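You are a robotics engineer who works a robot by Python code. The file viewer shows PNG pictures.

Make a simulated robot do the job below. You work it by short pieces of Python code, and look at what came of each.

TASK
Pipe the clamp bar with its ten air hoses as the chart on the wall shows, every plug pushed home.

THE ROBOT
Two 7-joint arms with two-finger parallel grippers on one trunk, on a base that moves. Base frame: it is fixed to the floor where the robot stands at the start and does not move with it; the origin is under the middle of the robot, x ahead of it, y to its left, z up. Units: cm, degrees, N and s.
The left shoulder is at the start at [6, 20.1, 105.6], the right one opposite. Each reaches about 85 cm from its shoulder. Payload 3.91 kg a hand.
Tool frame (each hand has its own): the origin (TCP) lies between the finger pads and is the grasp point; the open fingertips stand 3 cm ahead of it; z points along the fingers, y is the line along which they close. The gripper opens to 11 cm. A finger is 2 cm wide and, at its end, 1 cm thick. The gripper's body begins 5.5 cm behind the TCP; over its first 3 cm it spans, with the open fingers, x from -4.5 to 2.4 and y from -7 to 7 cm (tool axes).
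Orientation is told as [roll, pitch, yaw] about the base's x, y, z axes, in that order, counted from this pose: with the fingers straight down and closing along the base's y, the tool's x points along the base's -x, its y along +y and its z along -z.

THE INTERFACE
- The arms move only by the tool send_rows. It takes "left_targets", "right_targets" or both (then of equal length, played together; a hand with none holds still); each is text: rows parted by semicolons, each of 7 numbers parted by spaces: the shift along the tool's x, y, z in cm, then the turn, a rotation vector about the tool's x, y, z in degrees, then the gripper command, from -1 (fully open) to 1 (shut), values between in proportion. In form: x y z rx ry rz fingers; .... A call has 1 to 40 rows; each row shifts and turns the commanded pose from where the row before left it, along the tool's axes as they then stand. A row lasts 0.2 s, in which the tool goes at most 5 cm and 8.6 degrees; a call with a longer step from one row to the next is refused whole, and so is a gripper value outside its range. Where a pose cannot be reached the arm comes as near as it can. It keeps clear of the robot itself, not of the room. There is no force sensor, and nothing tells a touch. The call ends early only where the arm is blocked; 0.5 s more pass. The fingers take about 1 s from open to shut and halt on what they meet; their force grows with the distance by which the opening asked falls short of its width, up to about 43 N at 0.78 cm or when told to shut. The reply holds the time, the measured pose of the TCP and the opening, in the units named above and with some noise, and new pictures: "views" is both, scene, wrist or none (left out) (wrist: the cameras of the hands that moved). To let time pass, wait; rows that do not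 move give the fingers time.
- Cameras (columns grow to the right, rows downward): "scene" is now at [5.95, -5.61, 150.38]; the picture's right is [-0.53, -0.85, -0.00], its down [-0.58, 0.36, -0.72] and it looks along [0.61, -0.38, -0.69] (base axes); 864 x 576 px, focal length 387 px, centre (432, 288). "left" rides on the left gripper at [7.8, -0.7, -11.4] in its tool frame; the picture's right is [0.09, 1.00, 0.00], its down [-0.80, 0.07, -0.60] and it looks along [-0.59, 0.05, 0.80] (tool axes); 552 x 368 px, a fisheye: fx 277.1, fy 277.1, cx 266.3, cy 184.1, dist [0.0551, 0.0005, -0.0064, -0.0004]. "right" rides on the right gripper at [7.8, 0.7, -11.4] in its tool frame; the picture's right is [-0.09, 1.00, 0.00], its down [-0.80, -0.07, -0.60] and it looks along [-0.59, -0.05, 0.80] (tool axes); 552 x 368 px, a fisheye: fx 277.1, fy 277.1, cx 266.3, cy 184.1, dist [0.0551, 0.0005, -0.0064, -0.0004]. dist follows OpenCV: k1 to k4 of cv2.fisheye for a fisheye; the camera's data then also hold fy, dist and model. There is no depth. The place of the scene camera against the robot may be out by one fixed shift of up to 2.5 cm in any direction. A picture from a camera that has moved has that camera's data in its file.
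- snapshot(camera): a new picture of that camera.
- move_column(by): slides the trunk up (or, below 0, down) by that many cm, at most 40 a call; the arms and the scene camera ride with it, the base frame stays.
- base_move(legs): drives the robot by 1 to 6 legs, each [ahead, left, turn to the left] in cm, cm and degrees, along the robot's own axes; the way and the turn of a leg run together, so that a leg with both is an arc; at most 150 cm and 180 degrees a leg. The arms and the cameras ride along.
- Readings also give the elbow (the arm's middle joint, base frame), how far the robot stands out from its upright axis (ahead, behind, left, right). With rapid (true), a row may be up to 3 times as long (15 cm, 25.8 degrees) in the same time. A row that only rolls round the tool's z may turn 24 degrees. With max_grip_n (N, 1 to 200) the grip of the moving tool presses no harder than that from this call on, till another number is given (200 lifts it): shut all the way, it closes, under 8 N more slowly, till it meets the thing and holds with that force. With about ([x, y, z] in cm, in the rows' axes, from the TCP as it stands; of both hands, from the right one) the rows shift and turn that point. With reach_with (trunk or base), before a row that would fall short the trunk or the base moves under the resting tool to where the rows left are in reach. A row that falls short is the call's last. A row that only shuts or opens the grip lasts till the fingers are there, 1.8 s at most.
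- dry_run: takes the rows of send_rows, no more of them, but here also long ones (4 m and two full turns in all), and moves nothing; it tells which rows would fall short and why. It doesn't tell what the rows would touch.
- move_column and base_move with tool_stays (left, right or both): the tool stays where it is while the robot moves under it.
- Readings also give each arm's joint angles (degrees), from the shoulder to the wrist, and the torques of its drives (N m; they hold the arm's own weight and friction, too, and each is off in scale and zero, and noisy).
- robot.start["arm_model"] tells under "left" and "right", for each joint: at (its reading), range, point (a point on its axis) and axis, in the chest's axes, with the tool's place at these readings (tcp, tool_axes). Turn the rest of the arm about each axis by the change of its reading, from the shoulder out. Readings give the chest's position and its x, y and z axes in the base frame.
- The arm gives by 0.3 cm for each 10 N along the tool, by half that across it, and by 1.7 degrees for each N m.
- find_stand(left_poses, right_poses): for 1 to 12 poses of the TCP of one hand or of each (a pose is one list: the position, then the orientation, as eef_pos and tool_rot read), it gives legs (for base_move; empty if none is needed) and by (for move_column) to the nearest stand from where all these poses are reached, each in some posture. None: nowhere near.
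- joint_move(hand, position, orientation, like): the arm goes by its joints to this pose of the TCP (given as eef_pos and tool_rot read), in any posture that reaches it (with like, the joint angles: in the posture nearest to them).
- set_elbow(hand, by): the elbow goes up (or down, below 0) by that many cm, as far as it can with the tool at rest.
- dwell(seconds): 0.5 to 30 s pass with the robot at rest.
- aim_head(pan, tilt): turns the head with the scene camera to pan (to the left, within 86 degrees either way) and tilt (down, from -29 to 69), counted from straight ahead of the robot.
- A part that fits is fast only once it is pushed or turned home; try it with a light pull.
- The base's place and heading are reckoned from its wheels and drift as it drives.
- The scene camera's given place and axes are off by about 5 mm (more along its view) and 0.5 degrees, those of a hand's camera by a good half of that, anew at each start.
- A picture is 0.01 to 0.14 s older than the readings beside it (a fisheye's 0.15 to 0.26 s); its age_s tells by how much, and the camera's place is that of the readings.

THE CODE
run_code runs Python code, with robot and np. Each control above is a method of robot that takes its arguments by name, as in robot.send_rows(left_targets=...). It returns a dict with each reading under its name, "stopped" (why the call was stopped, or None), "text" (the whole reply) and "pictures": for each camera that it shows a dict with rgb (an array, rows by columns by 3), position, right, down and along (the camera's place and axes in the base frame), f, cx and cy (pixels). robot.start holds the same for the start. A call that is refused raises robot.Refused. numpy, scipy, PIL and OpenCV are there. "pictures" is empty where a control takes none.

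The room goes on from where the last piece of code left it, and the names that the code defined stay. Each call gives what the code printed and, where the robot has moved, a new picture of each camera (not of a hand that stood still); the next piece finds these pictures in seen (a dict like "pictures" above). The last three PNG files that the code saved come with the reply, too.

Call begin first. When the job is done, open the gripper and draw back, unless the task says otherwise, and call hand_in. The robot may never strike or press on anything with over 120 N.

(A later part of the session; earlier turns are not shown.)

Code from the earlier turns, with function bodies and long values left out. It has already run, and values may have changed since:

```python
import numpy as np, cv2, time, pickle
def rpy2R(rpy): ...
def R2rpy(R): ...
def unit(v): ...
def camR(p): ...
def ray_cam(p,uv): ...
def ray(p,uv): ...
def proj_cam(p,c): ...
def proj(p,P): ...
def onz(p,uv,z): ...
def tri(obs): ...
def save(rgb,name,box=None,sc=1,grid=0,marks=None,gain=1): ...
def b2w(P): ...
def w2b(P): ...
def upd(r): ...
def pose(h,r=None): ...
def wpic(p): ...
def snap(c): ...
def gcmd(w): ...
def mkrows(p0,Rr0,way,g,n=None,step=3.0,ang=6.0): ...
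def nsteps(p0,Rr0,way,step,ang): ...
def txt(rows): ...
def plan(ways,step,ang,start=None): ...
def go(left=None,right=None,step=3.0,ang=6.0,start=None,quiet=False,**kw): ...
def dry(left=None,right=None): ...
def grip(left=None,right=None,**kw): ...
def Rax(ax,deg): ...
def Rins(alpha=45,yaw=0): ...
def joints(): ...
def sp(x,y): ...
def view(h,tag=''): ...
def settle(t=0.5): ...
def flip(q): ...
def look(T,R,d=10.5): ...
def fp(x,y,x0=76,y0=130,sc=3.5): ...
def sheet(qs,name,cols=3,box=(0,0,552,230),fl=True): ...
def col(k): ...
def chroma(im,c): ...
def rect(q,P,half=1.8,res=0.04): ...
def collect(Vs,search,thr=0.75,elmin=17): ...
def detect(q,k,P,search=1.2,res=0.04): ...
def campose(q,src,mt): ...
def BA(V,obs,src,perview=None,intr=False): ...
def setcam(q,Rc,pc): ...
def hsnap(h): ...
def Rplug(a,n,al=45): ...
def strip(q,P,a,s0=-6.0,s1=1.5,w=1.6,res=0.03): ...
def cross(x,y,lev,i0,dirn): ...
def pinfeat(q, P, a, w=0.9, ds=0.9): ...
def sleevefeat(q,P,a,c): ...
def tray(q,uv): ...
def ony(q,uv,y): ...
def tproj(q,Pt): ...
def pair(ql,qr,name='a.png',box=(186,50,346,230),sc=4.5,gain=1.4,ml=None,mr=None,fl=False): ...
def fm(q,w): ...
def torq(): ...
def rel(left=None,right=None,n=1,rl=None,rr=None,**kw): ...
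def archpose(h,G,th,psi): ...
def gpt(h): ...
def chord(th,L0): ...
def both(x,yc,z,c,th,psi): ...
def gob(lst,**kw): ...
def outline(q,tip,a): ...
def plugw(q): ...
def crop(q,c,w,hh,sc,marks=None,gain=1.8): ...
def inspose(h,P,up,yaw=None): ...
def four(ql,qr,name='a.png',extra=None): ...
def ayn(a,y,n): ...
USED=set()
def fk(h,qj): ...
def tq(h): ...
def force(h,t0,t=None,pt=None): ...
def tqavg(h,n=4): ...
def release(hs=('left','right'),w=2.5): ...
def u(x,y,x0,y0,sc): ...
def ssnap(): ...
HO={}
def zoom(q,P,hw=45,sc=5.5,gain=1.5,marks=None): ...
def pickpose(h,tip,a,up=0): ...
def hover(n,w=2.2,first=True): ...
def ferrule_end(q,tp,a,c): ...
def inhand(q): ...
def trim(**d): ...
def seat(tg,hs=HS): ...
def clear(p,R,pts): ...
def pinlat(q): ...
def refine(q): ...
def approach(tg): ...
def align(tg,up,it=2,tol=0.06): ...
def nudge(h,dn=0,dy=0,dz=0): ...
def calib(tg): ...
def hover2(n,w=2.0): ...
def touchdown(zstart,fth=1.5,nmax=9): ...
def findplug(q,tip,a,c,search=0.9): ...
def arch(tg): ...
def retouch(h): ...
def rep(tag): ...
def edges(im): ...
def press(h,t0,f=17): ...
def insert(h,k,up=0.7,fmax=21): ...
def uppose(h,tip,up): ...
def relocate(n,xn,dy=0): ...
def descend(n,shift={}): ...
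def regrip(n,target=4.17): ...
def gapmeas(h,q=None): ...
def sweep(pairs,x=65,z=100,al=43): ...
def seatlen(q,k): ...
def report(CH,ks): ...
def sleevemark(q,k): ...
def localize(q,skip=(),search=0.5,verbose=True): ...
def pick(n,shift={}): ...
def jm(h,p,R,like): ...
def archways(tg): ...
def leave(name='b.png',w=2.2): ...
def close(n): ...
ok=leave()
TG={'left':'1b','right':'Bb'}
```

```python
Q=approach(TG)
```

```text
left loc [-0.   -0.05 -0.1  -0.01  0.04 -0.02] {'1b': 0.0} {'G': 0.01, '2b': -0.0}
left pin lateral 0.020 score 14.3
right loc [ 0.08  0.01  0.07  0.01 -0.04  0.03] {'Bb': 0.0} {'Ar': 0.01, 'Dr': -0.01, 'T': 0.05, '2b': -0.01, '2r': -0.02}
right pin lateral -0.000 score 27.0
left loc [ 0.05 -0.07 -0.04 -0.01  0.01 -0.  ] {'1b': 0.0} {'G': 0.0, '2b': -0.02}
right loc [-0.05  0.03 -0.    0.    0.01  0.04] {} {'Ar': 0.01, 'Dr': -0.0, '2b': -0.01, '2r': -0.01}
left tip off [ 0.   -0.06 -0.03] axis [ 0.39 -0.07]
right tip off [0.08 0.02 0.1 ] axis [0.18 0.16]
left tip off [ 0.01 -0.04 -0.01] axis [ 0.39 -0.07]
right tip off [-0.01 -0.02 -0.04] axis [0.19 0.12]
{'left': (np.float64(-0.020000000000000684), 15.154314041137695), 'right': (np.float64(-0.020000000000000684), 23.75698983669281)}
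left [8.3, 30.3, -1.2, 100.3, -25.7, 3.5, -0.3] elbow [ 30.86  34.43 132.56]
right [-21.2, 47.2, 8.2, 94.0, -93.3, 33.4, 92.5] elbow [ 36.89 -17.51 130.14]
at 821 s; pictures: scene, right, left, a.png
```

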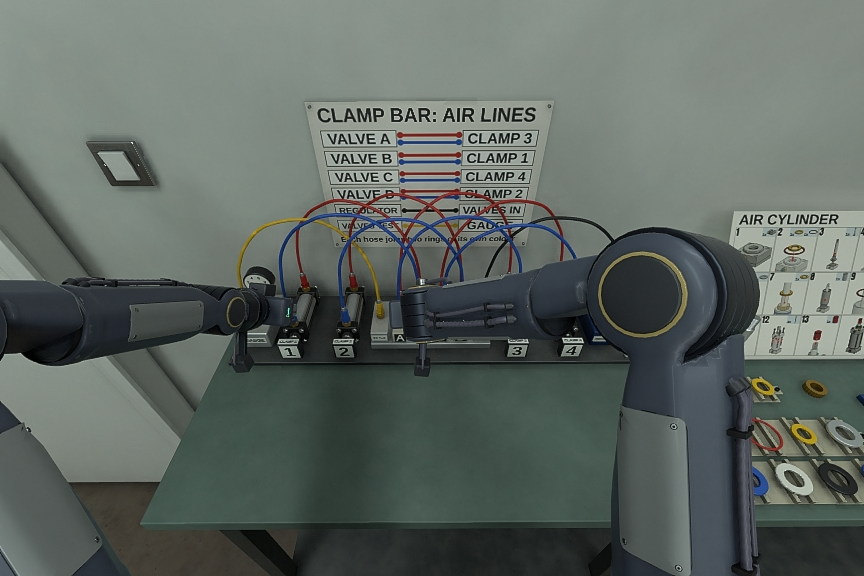

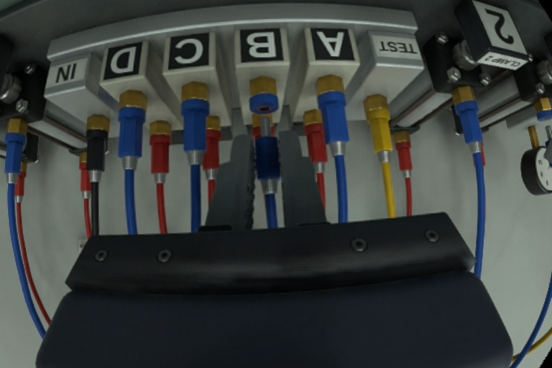

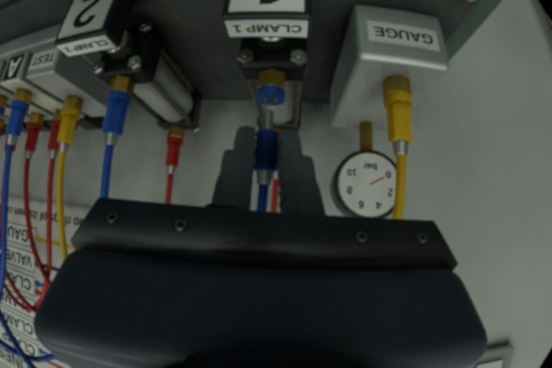

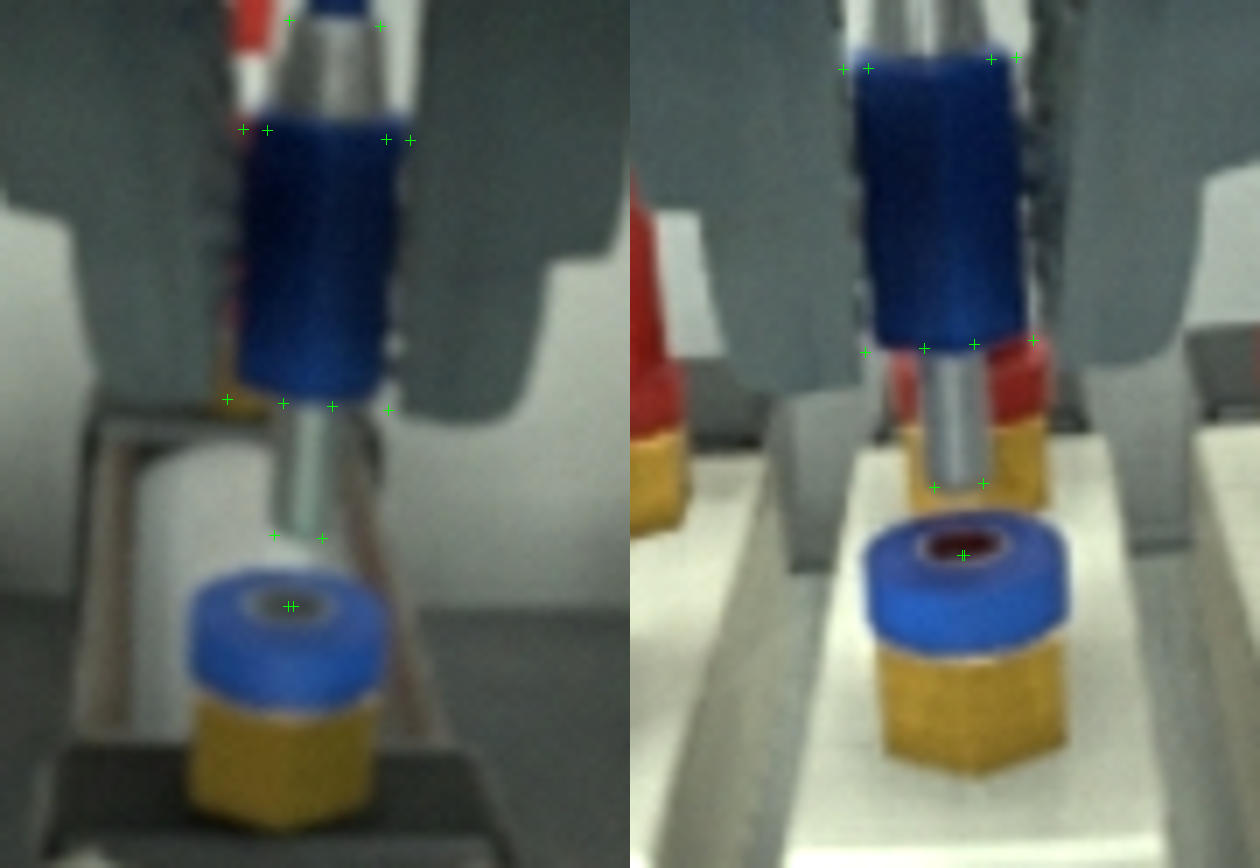

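```python
trim(left=0.05)
res=seat(TG)
print(res)
```

```text
left final push 17 N len 3.269 -> rest 4.2 N len 3.282
left 1b push 20 N depth 1.58 len 3.269; pull -2.8 N len 3.292 lat [-0.19  0.14] OK
0.5:0.58/0 0.8:0.71/1 1.0:0.94/1 1.2:1.14/2 1.5:1.16/4 1.8:1.47/5 2.0:1.59/8 2.2:1.58/11 2.5:2.11/9 2.8:2.23/9 3.0:2.24/13 3.2:2.25/17 3.5:2.27/21 2.5:2.24/4 2.3:2.23/2 2.2:2.28/-1 2.1:2.27/-3
right final push 16 N len 3.266 -> rest 2.5 N len 3.288
right Bb push 23 N depth 1.29 len 3.250; pull -4.7 N len 3.288 lat [-2.07 -3.07] OK
0.5:0.58/0 0.8:0.73/0 1.0:0.91/3 1.2:1.00/5 1.5:1.33/5 1.8:1.40/8 2.0:1.54/11 2.2:1.65/13 2.5:2.02/10 2.8:2.03/15 3.0:2.05/20 3.2:2.07/23 2.0:1.92/1 1.9:1.91/-1 1.8:1.91/-4
{'left': True, 'right': True}
at 847 s; pictures: scene, right, left, a.png
```

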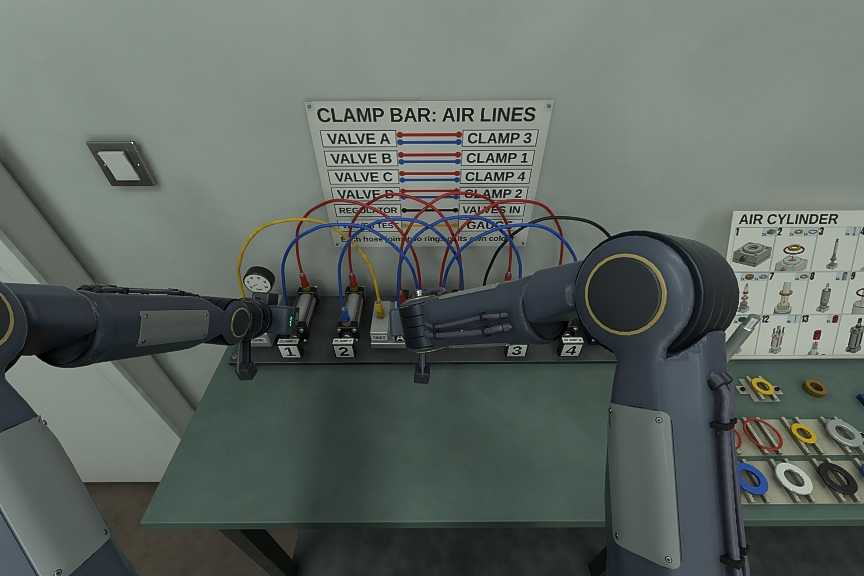

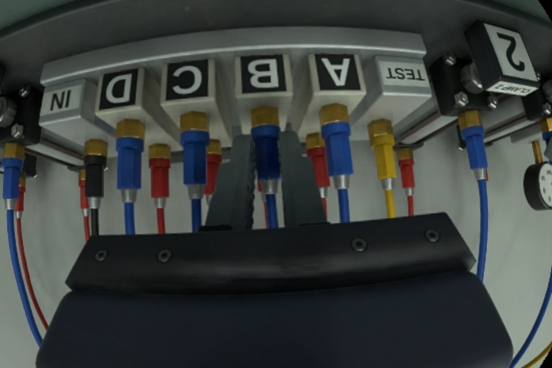

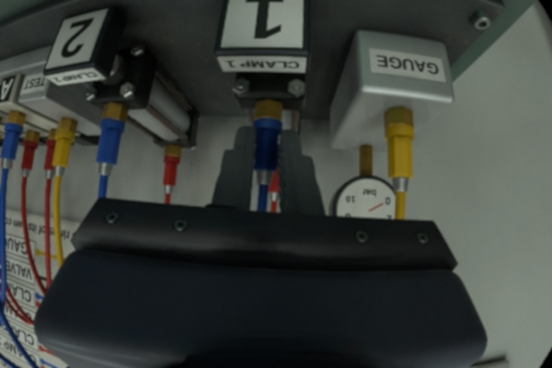

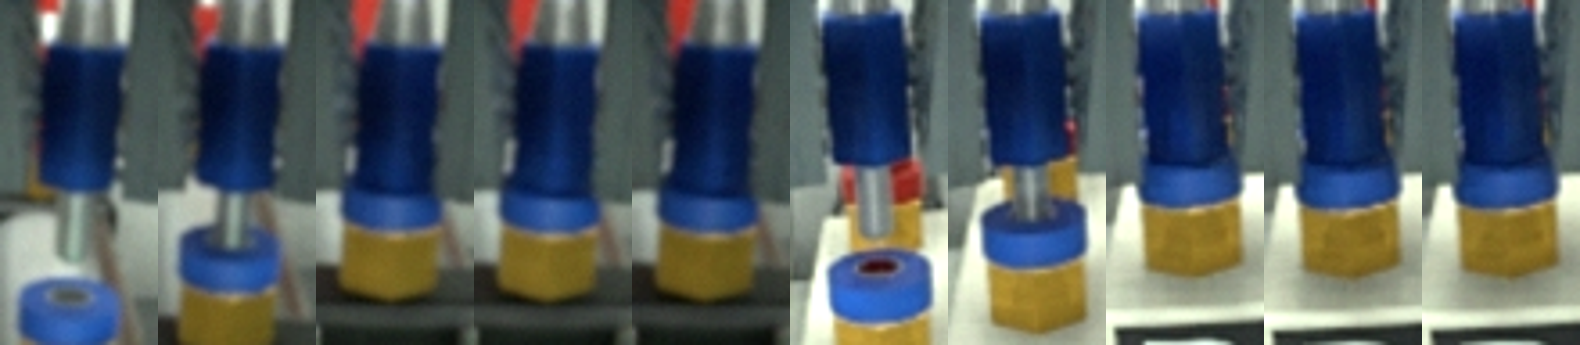

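```python
ok=leave()
print(ok)
```

```text
left [10.9, 4.2, 14.9, 112.6, -29.2, 41.7, 12.1] elbow [ 16.47  34.45 136.99]
right [15.9, 3.5, 16.6, 112.2, -26.2, 41.0, 7.5] elbow [ 15.76 -30.33 137.01]
True
at 853 s; pictures: scene, right, left, b.png
```

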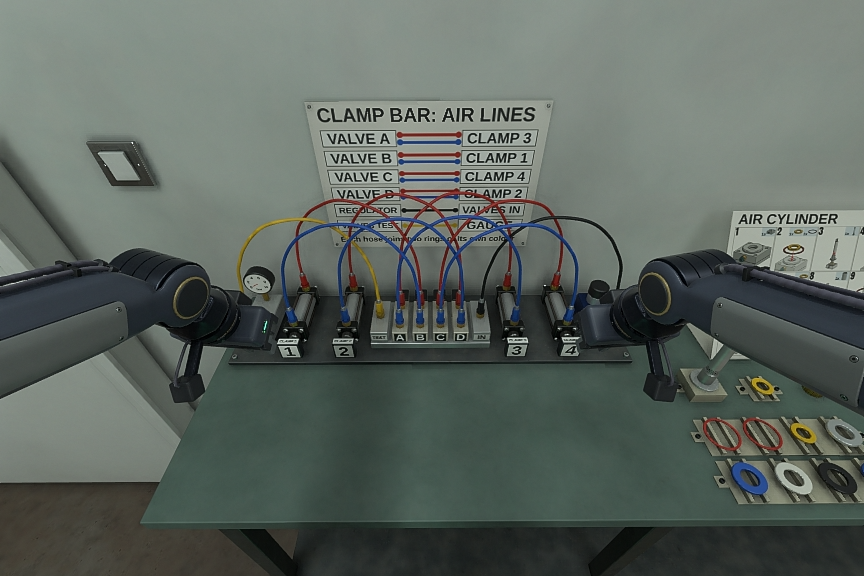

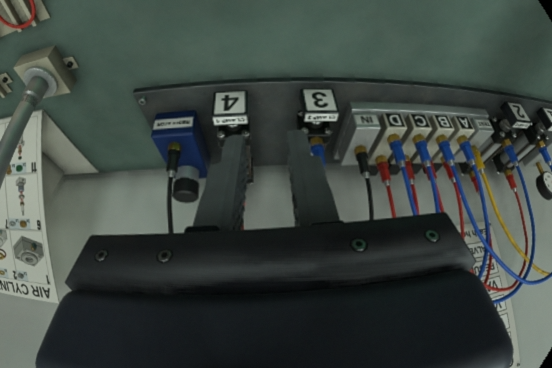

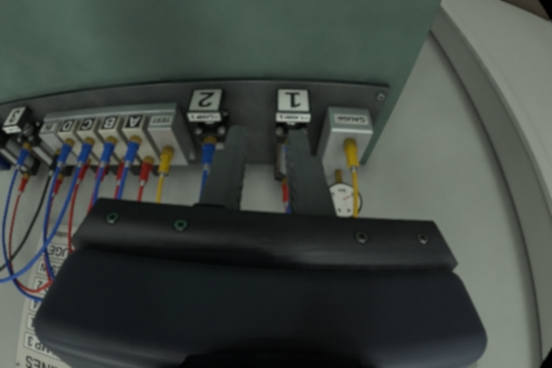

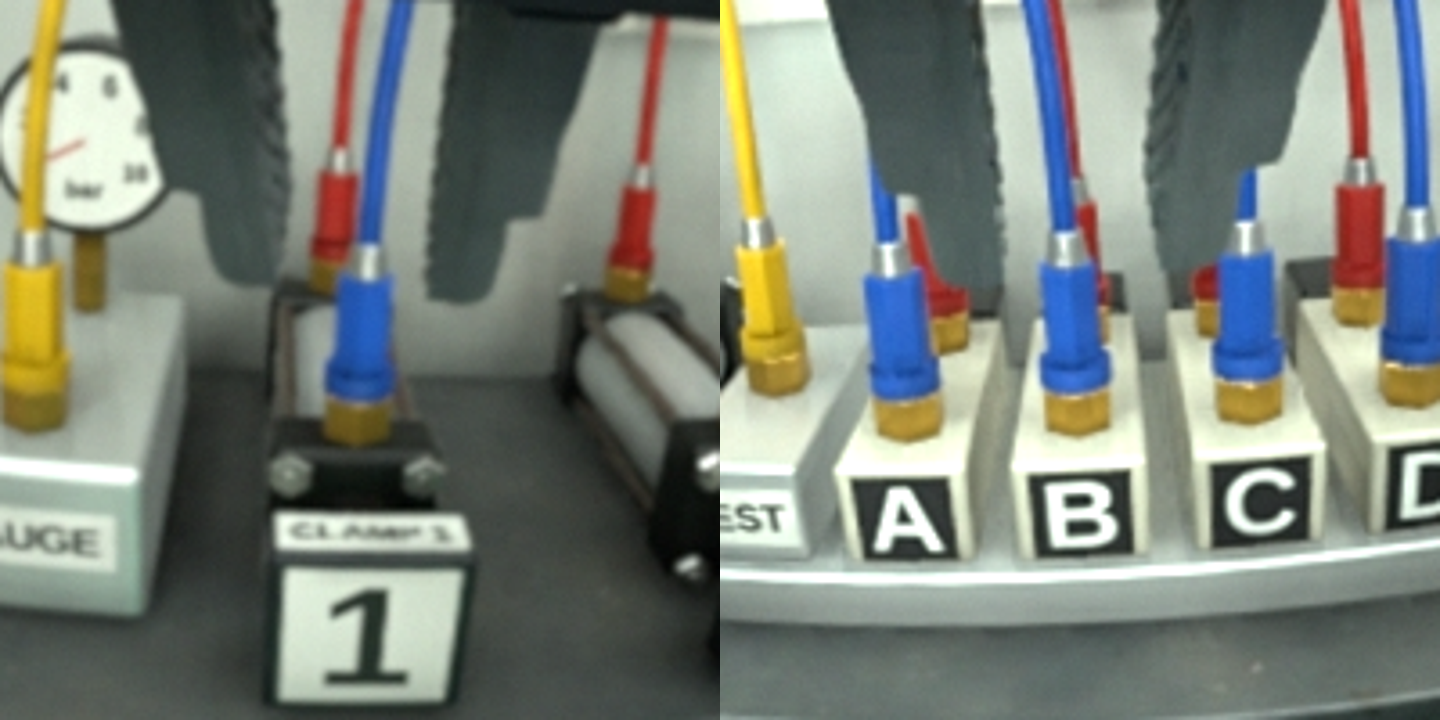

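```python
grip(left=11,right=11)
CH=sweep([(34,-31),(24,-22),(13,-16),(25,-4),(4,-26)],x=62)
joints()
keys=['G','1b','1r','2b','2r','T','Ab','Ar','Bb','Br','Cb','Cr','Db','Dr','I','3b','3r','4b','4r','R']
report(CH,keys)
print(CH[0].keys())
```

```text
left [-58.8, 43.2, -37.7, 104.4, -51.4, 16.3, 75.0] elbow [ 25.81  12.43 135.54]
right [-5.8, 19.3, -15.8, 112.3, -52.1, 5.7, 34.9] elbow [ 24.79 -27.76 135.89]
G   l [4.19] med 4.191
1b   l [3.1  3.13 3.14] med 3.130
1r   l [3.08 3.05 3.05] med 3.052
2b   l [3.13 3.1 ] med 3.114
2r   l [3.05 3.01 3.03] med 3.029
T   l [4.25 4.19] med 4.224
Ab   l [3.09 3.1 ] med 3.095
Ar   l [3.09 3.08] med 3.084
Bb   l [3.13] med 3.132
Br   l [4.25] med 4.248  r [3.08] med 3.075
Cb   l [3.13] med 3.129  r [3.19] med 3.185
Cr   l [3.05] med 3.048  r [2.94] med 2.936
Db   r [3.14] med 3.139
Dr   r [2.78] med 2.783
I   r [3.06 3.06] med 3.061
3b   r [3.12 3.1 ] med 3.114
3r   r [3.08 2.76] med 2.919
4b   r [3.11 3.08 3.09] med 3.092
4r   r [3.03 3.04 3.03] med 3.031
R   r [2.99] med 2.988
dict_keys(['position', 'right', 'down', 'along', 'f', 'cx', 'cy', 'fy', 'dist', 'model', 'age_s', 'rgb', 'cam', 'tcp', 'R', 'raw'])
at 865 s; pictures: scene, right, left
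```

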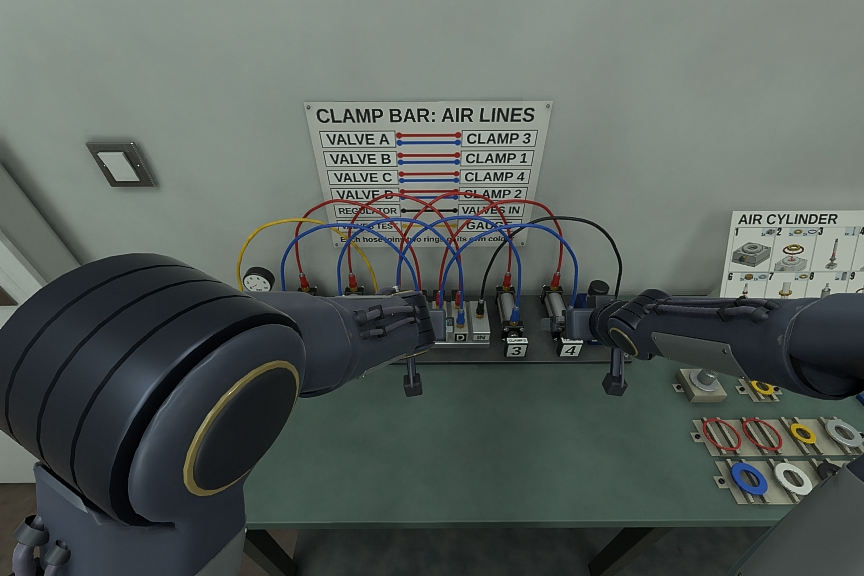

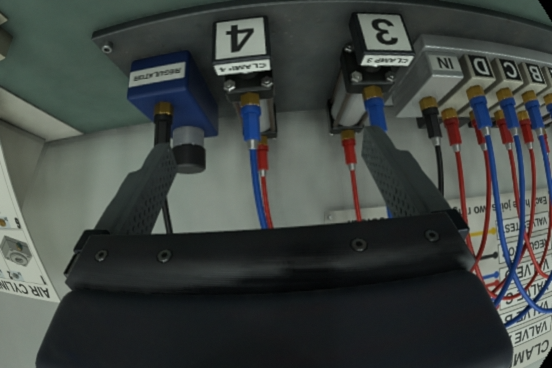

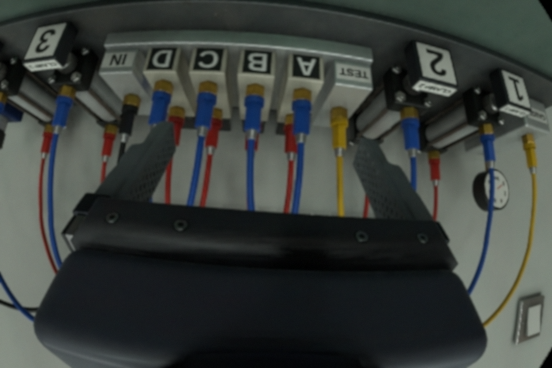

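```python
from PIL import Image
def cr(q,box,s):
    im=Image.fromarray(q['rgb']).crop(box).rotate(180)
    a=np.asarray(im).astype(float); a=np.clip(a*(235/np.percentile(a,99)),0,255).astype(np.uint8)
    return Image.fromarray(a).resize((int(im.width*s),int(im.height*s)),Image.BICUBIC)
for i,q in enumerate(CH): print(i,q['cam'],np.round(q['tcp'],1))
W_=Image.new('RGB',(1500,1500))
W_.paste(cr(CH[4],(90,70,390,170),5),(0,0))
W_.paste(cr(CH[7],(140,70,440,170),5),(0,500))
W_.paste(cr(CH[8],(90,70,390,170),5),(0,1000))
W_.save('a.png')
```

```text
0 left [ 62.   33.9 100. ]
1 right [ 62. -31. 100.]
2 left [ 62.1  24.  100. ]
3 right [ 61.9 -22.1 100. ]
4 left [ 62.  13. 100.]
5 right [ 62.1 -16.  100. ]
6 left [62.1 25.  99.9]
7 right [ 61.8  -3.8 100. ]
8 left [62.1  4.  99.9]
9 right [ 62.1 -26.2  99.7]
at 865 s; pictures: a.png
```

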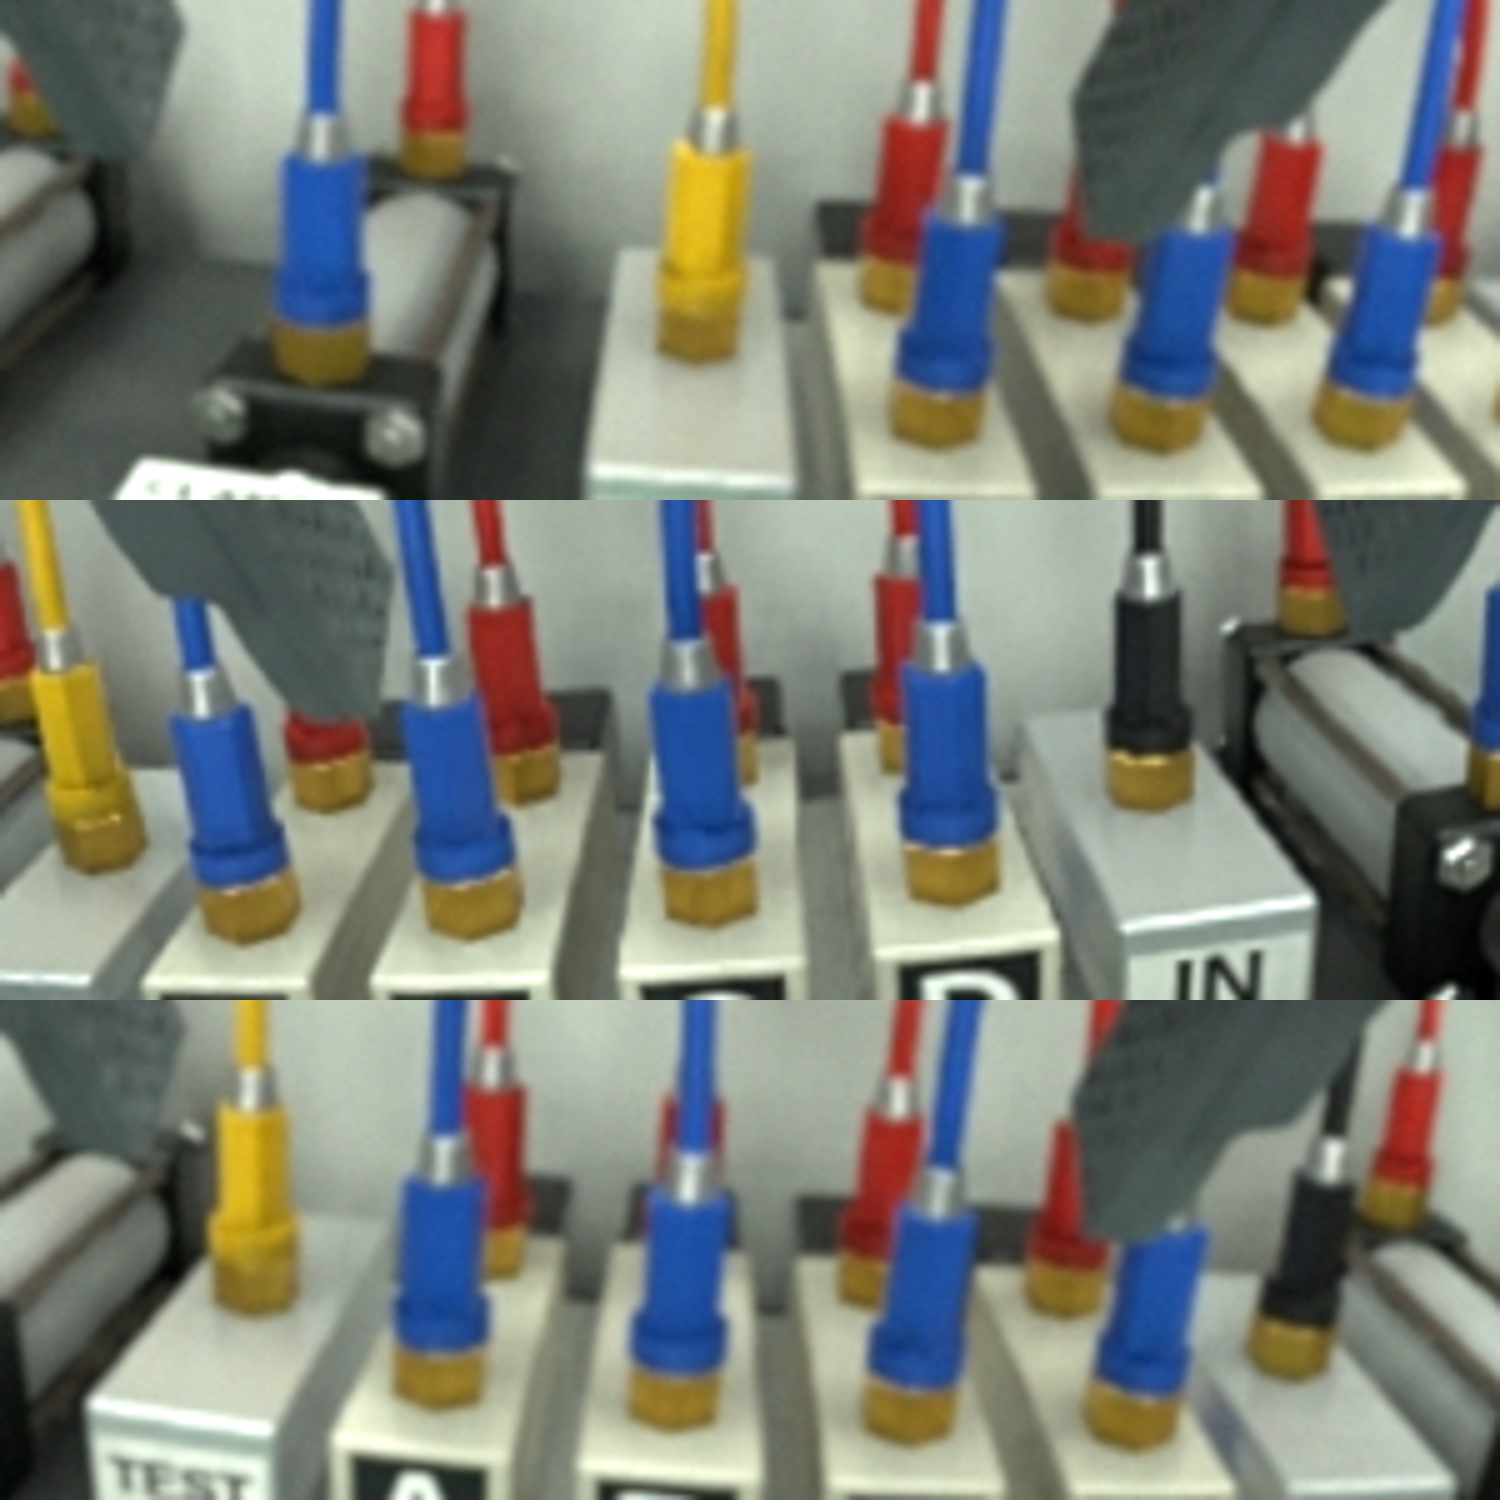

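```python
go(left=([52,6,106],Rins(30)),right=([52,-26,106],Rins(30)))
go(left=([47,30,110],Rins(25)),right=([47,-28,110],Rins(25)))
settle(); joints()
save(ssnap(),'c.png',(200,90,660,380),3.2)
```

```text
left at [ 52.12   6.08 106.2 ] err [0.12 0.08 0.2 ] rot err [-0.43  0.1  -0.35] open 11.01
right at [ 52.04 -25.93 106.01] err [0.04 0.07 0.01] rot err [-0.17 -0.2  -0.  ] open 10.97
left at [ 46.65  30.01 109.97] err [-0.35  0.01 -0.03] rot err [0.09 0.   0.34] open 11.01
right at [ 47.09 -28.12 110.1 ] err [ 0.09 -0.12  0.1 ] rot err [ 0.18 -0.    0.08] open 10.97
left [-41.8, -11.9, -33.8, 116.7, -35.4, 54.1, 19.3] elbow [  8.45  37.89 134.93]
right [4.9, -9.6, 0.9, 114.7, -21.2, 49.5, 1.7] elbow [  8.7  -28.82 137.07]
at 870 s; pictures: scene, right, left, c.png
```

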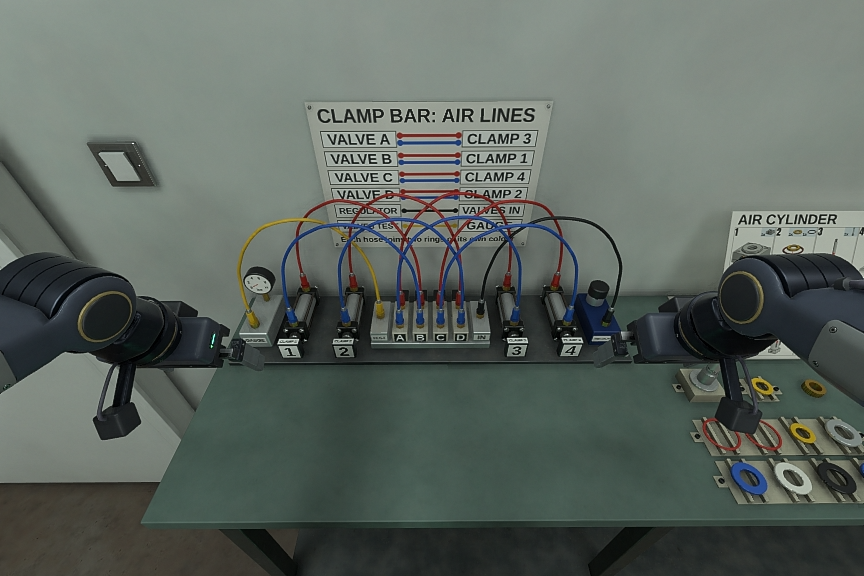

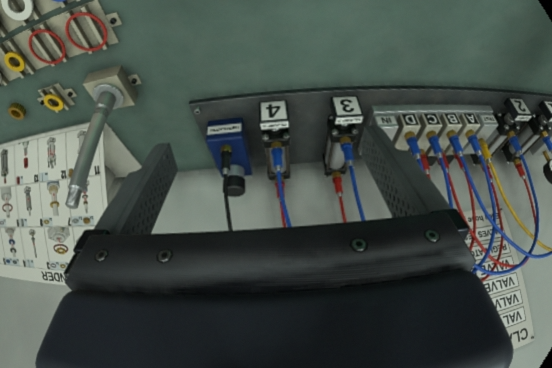

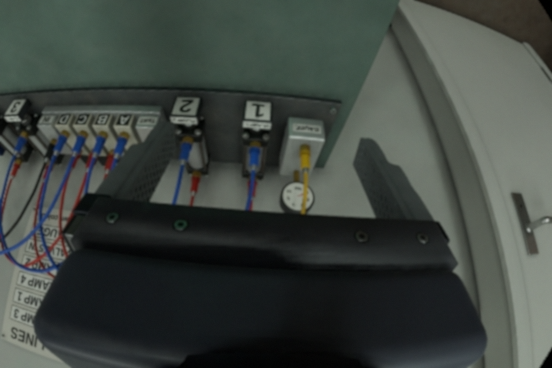

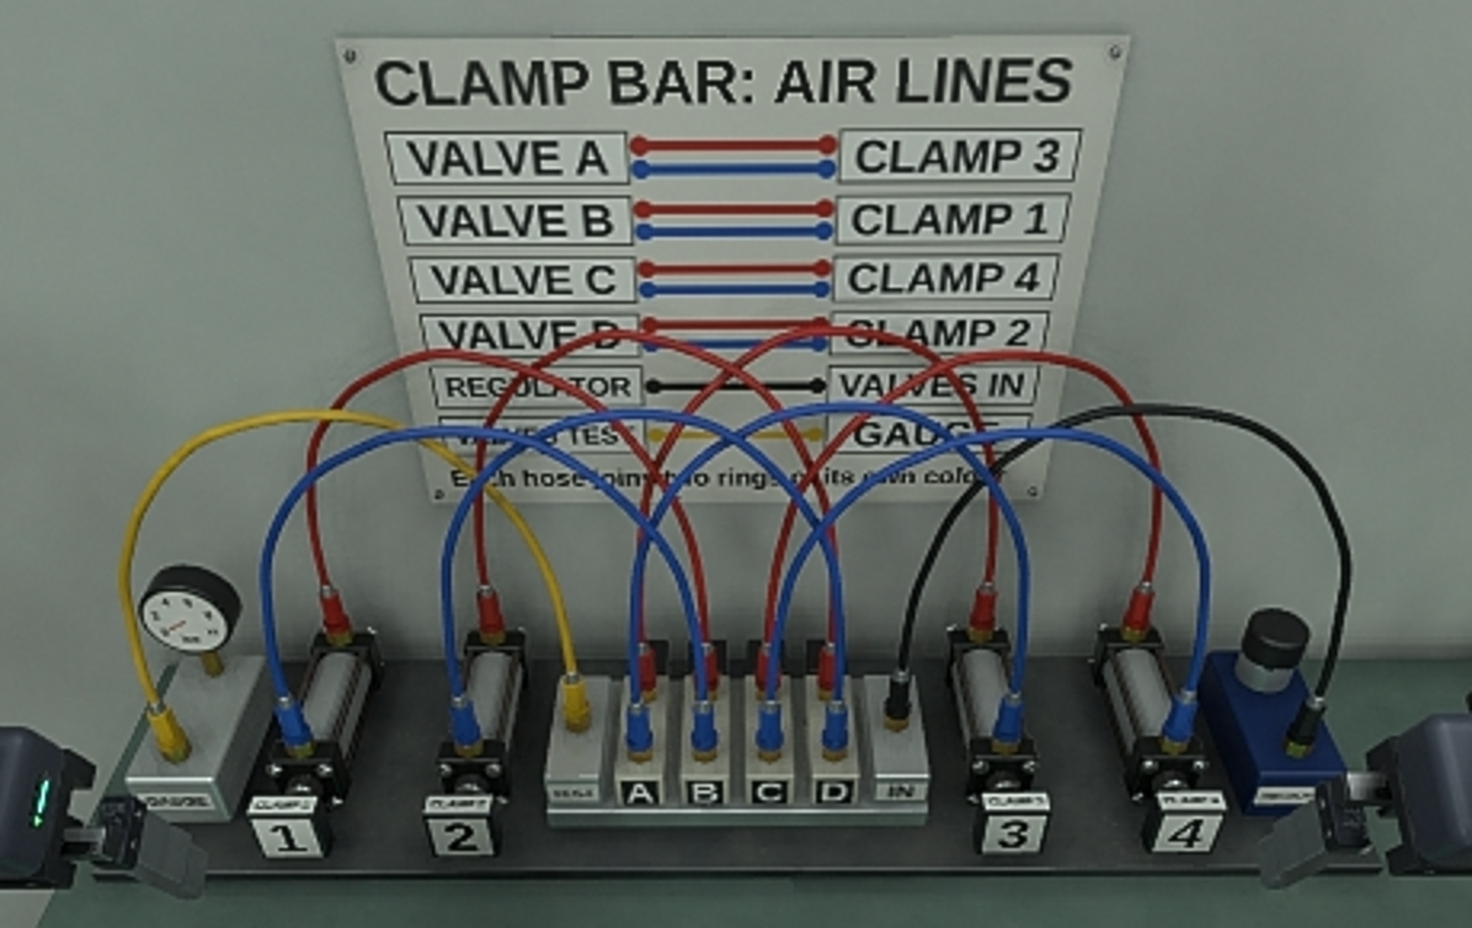

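Request:
hand_in()

```text
Handed in.
```

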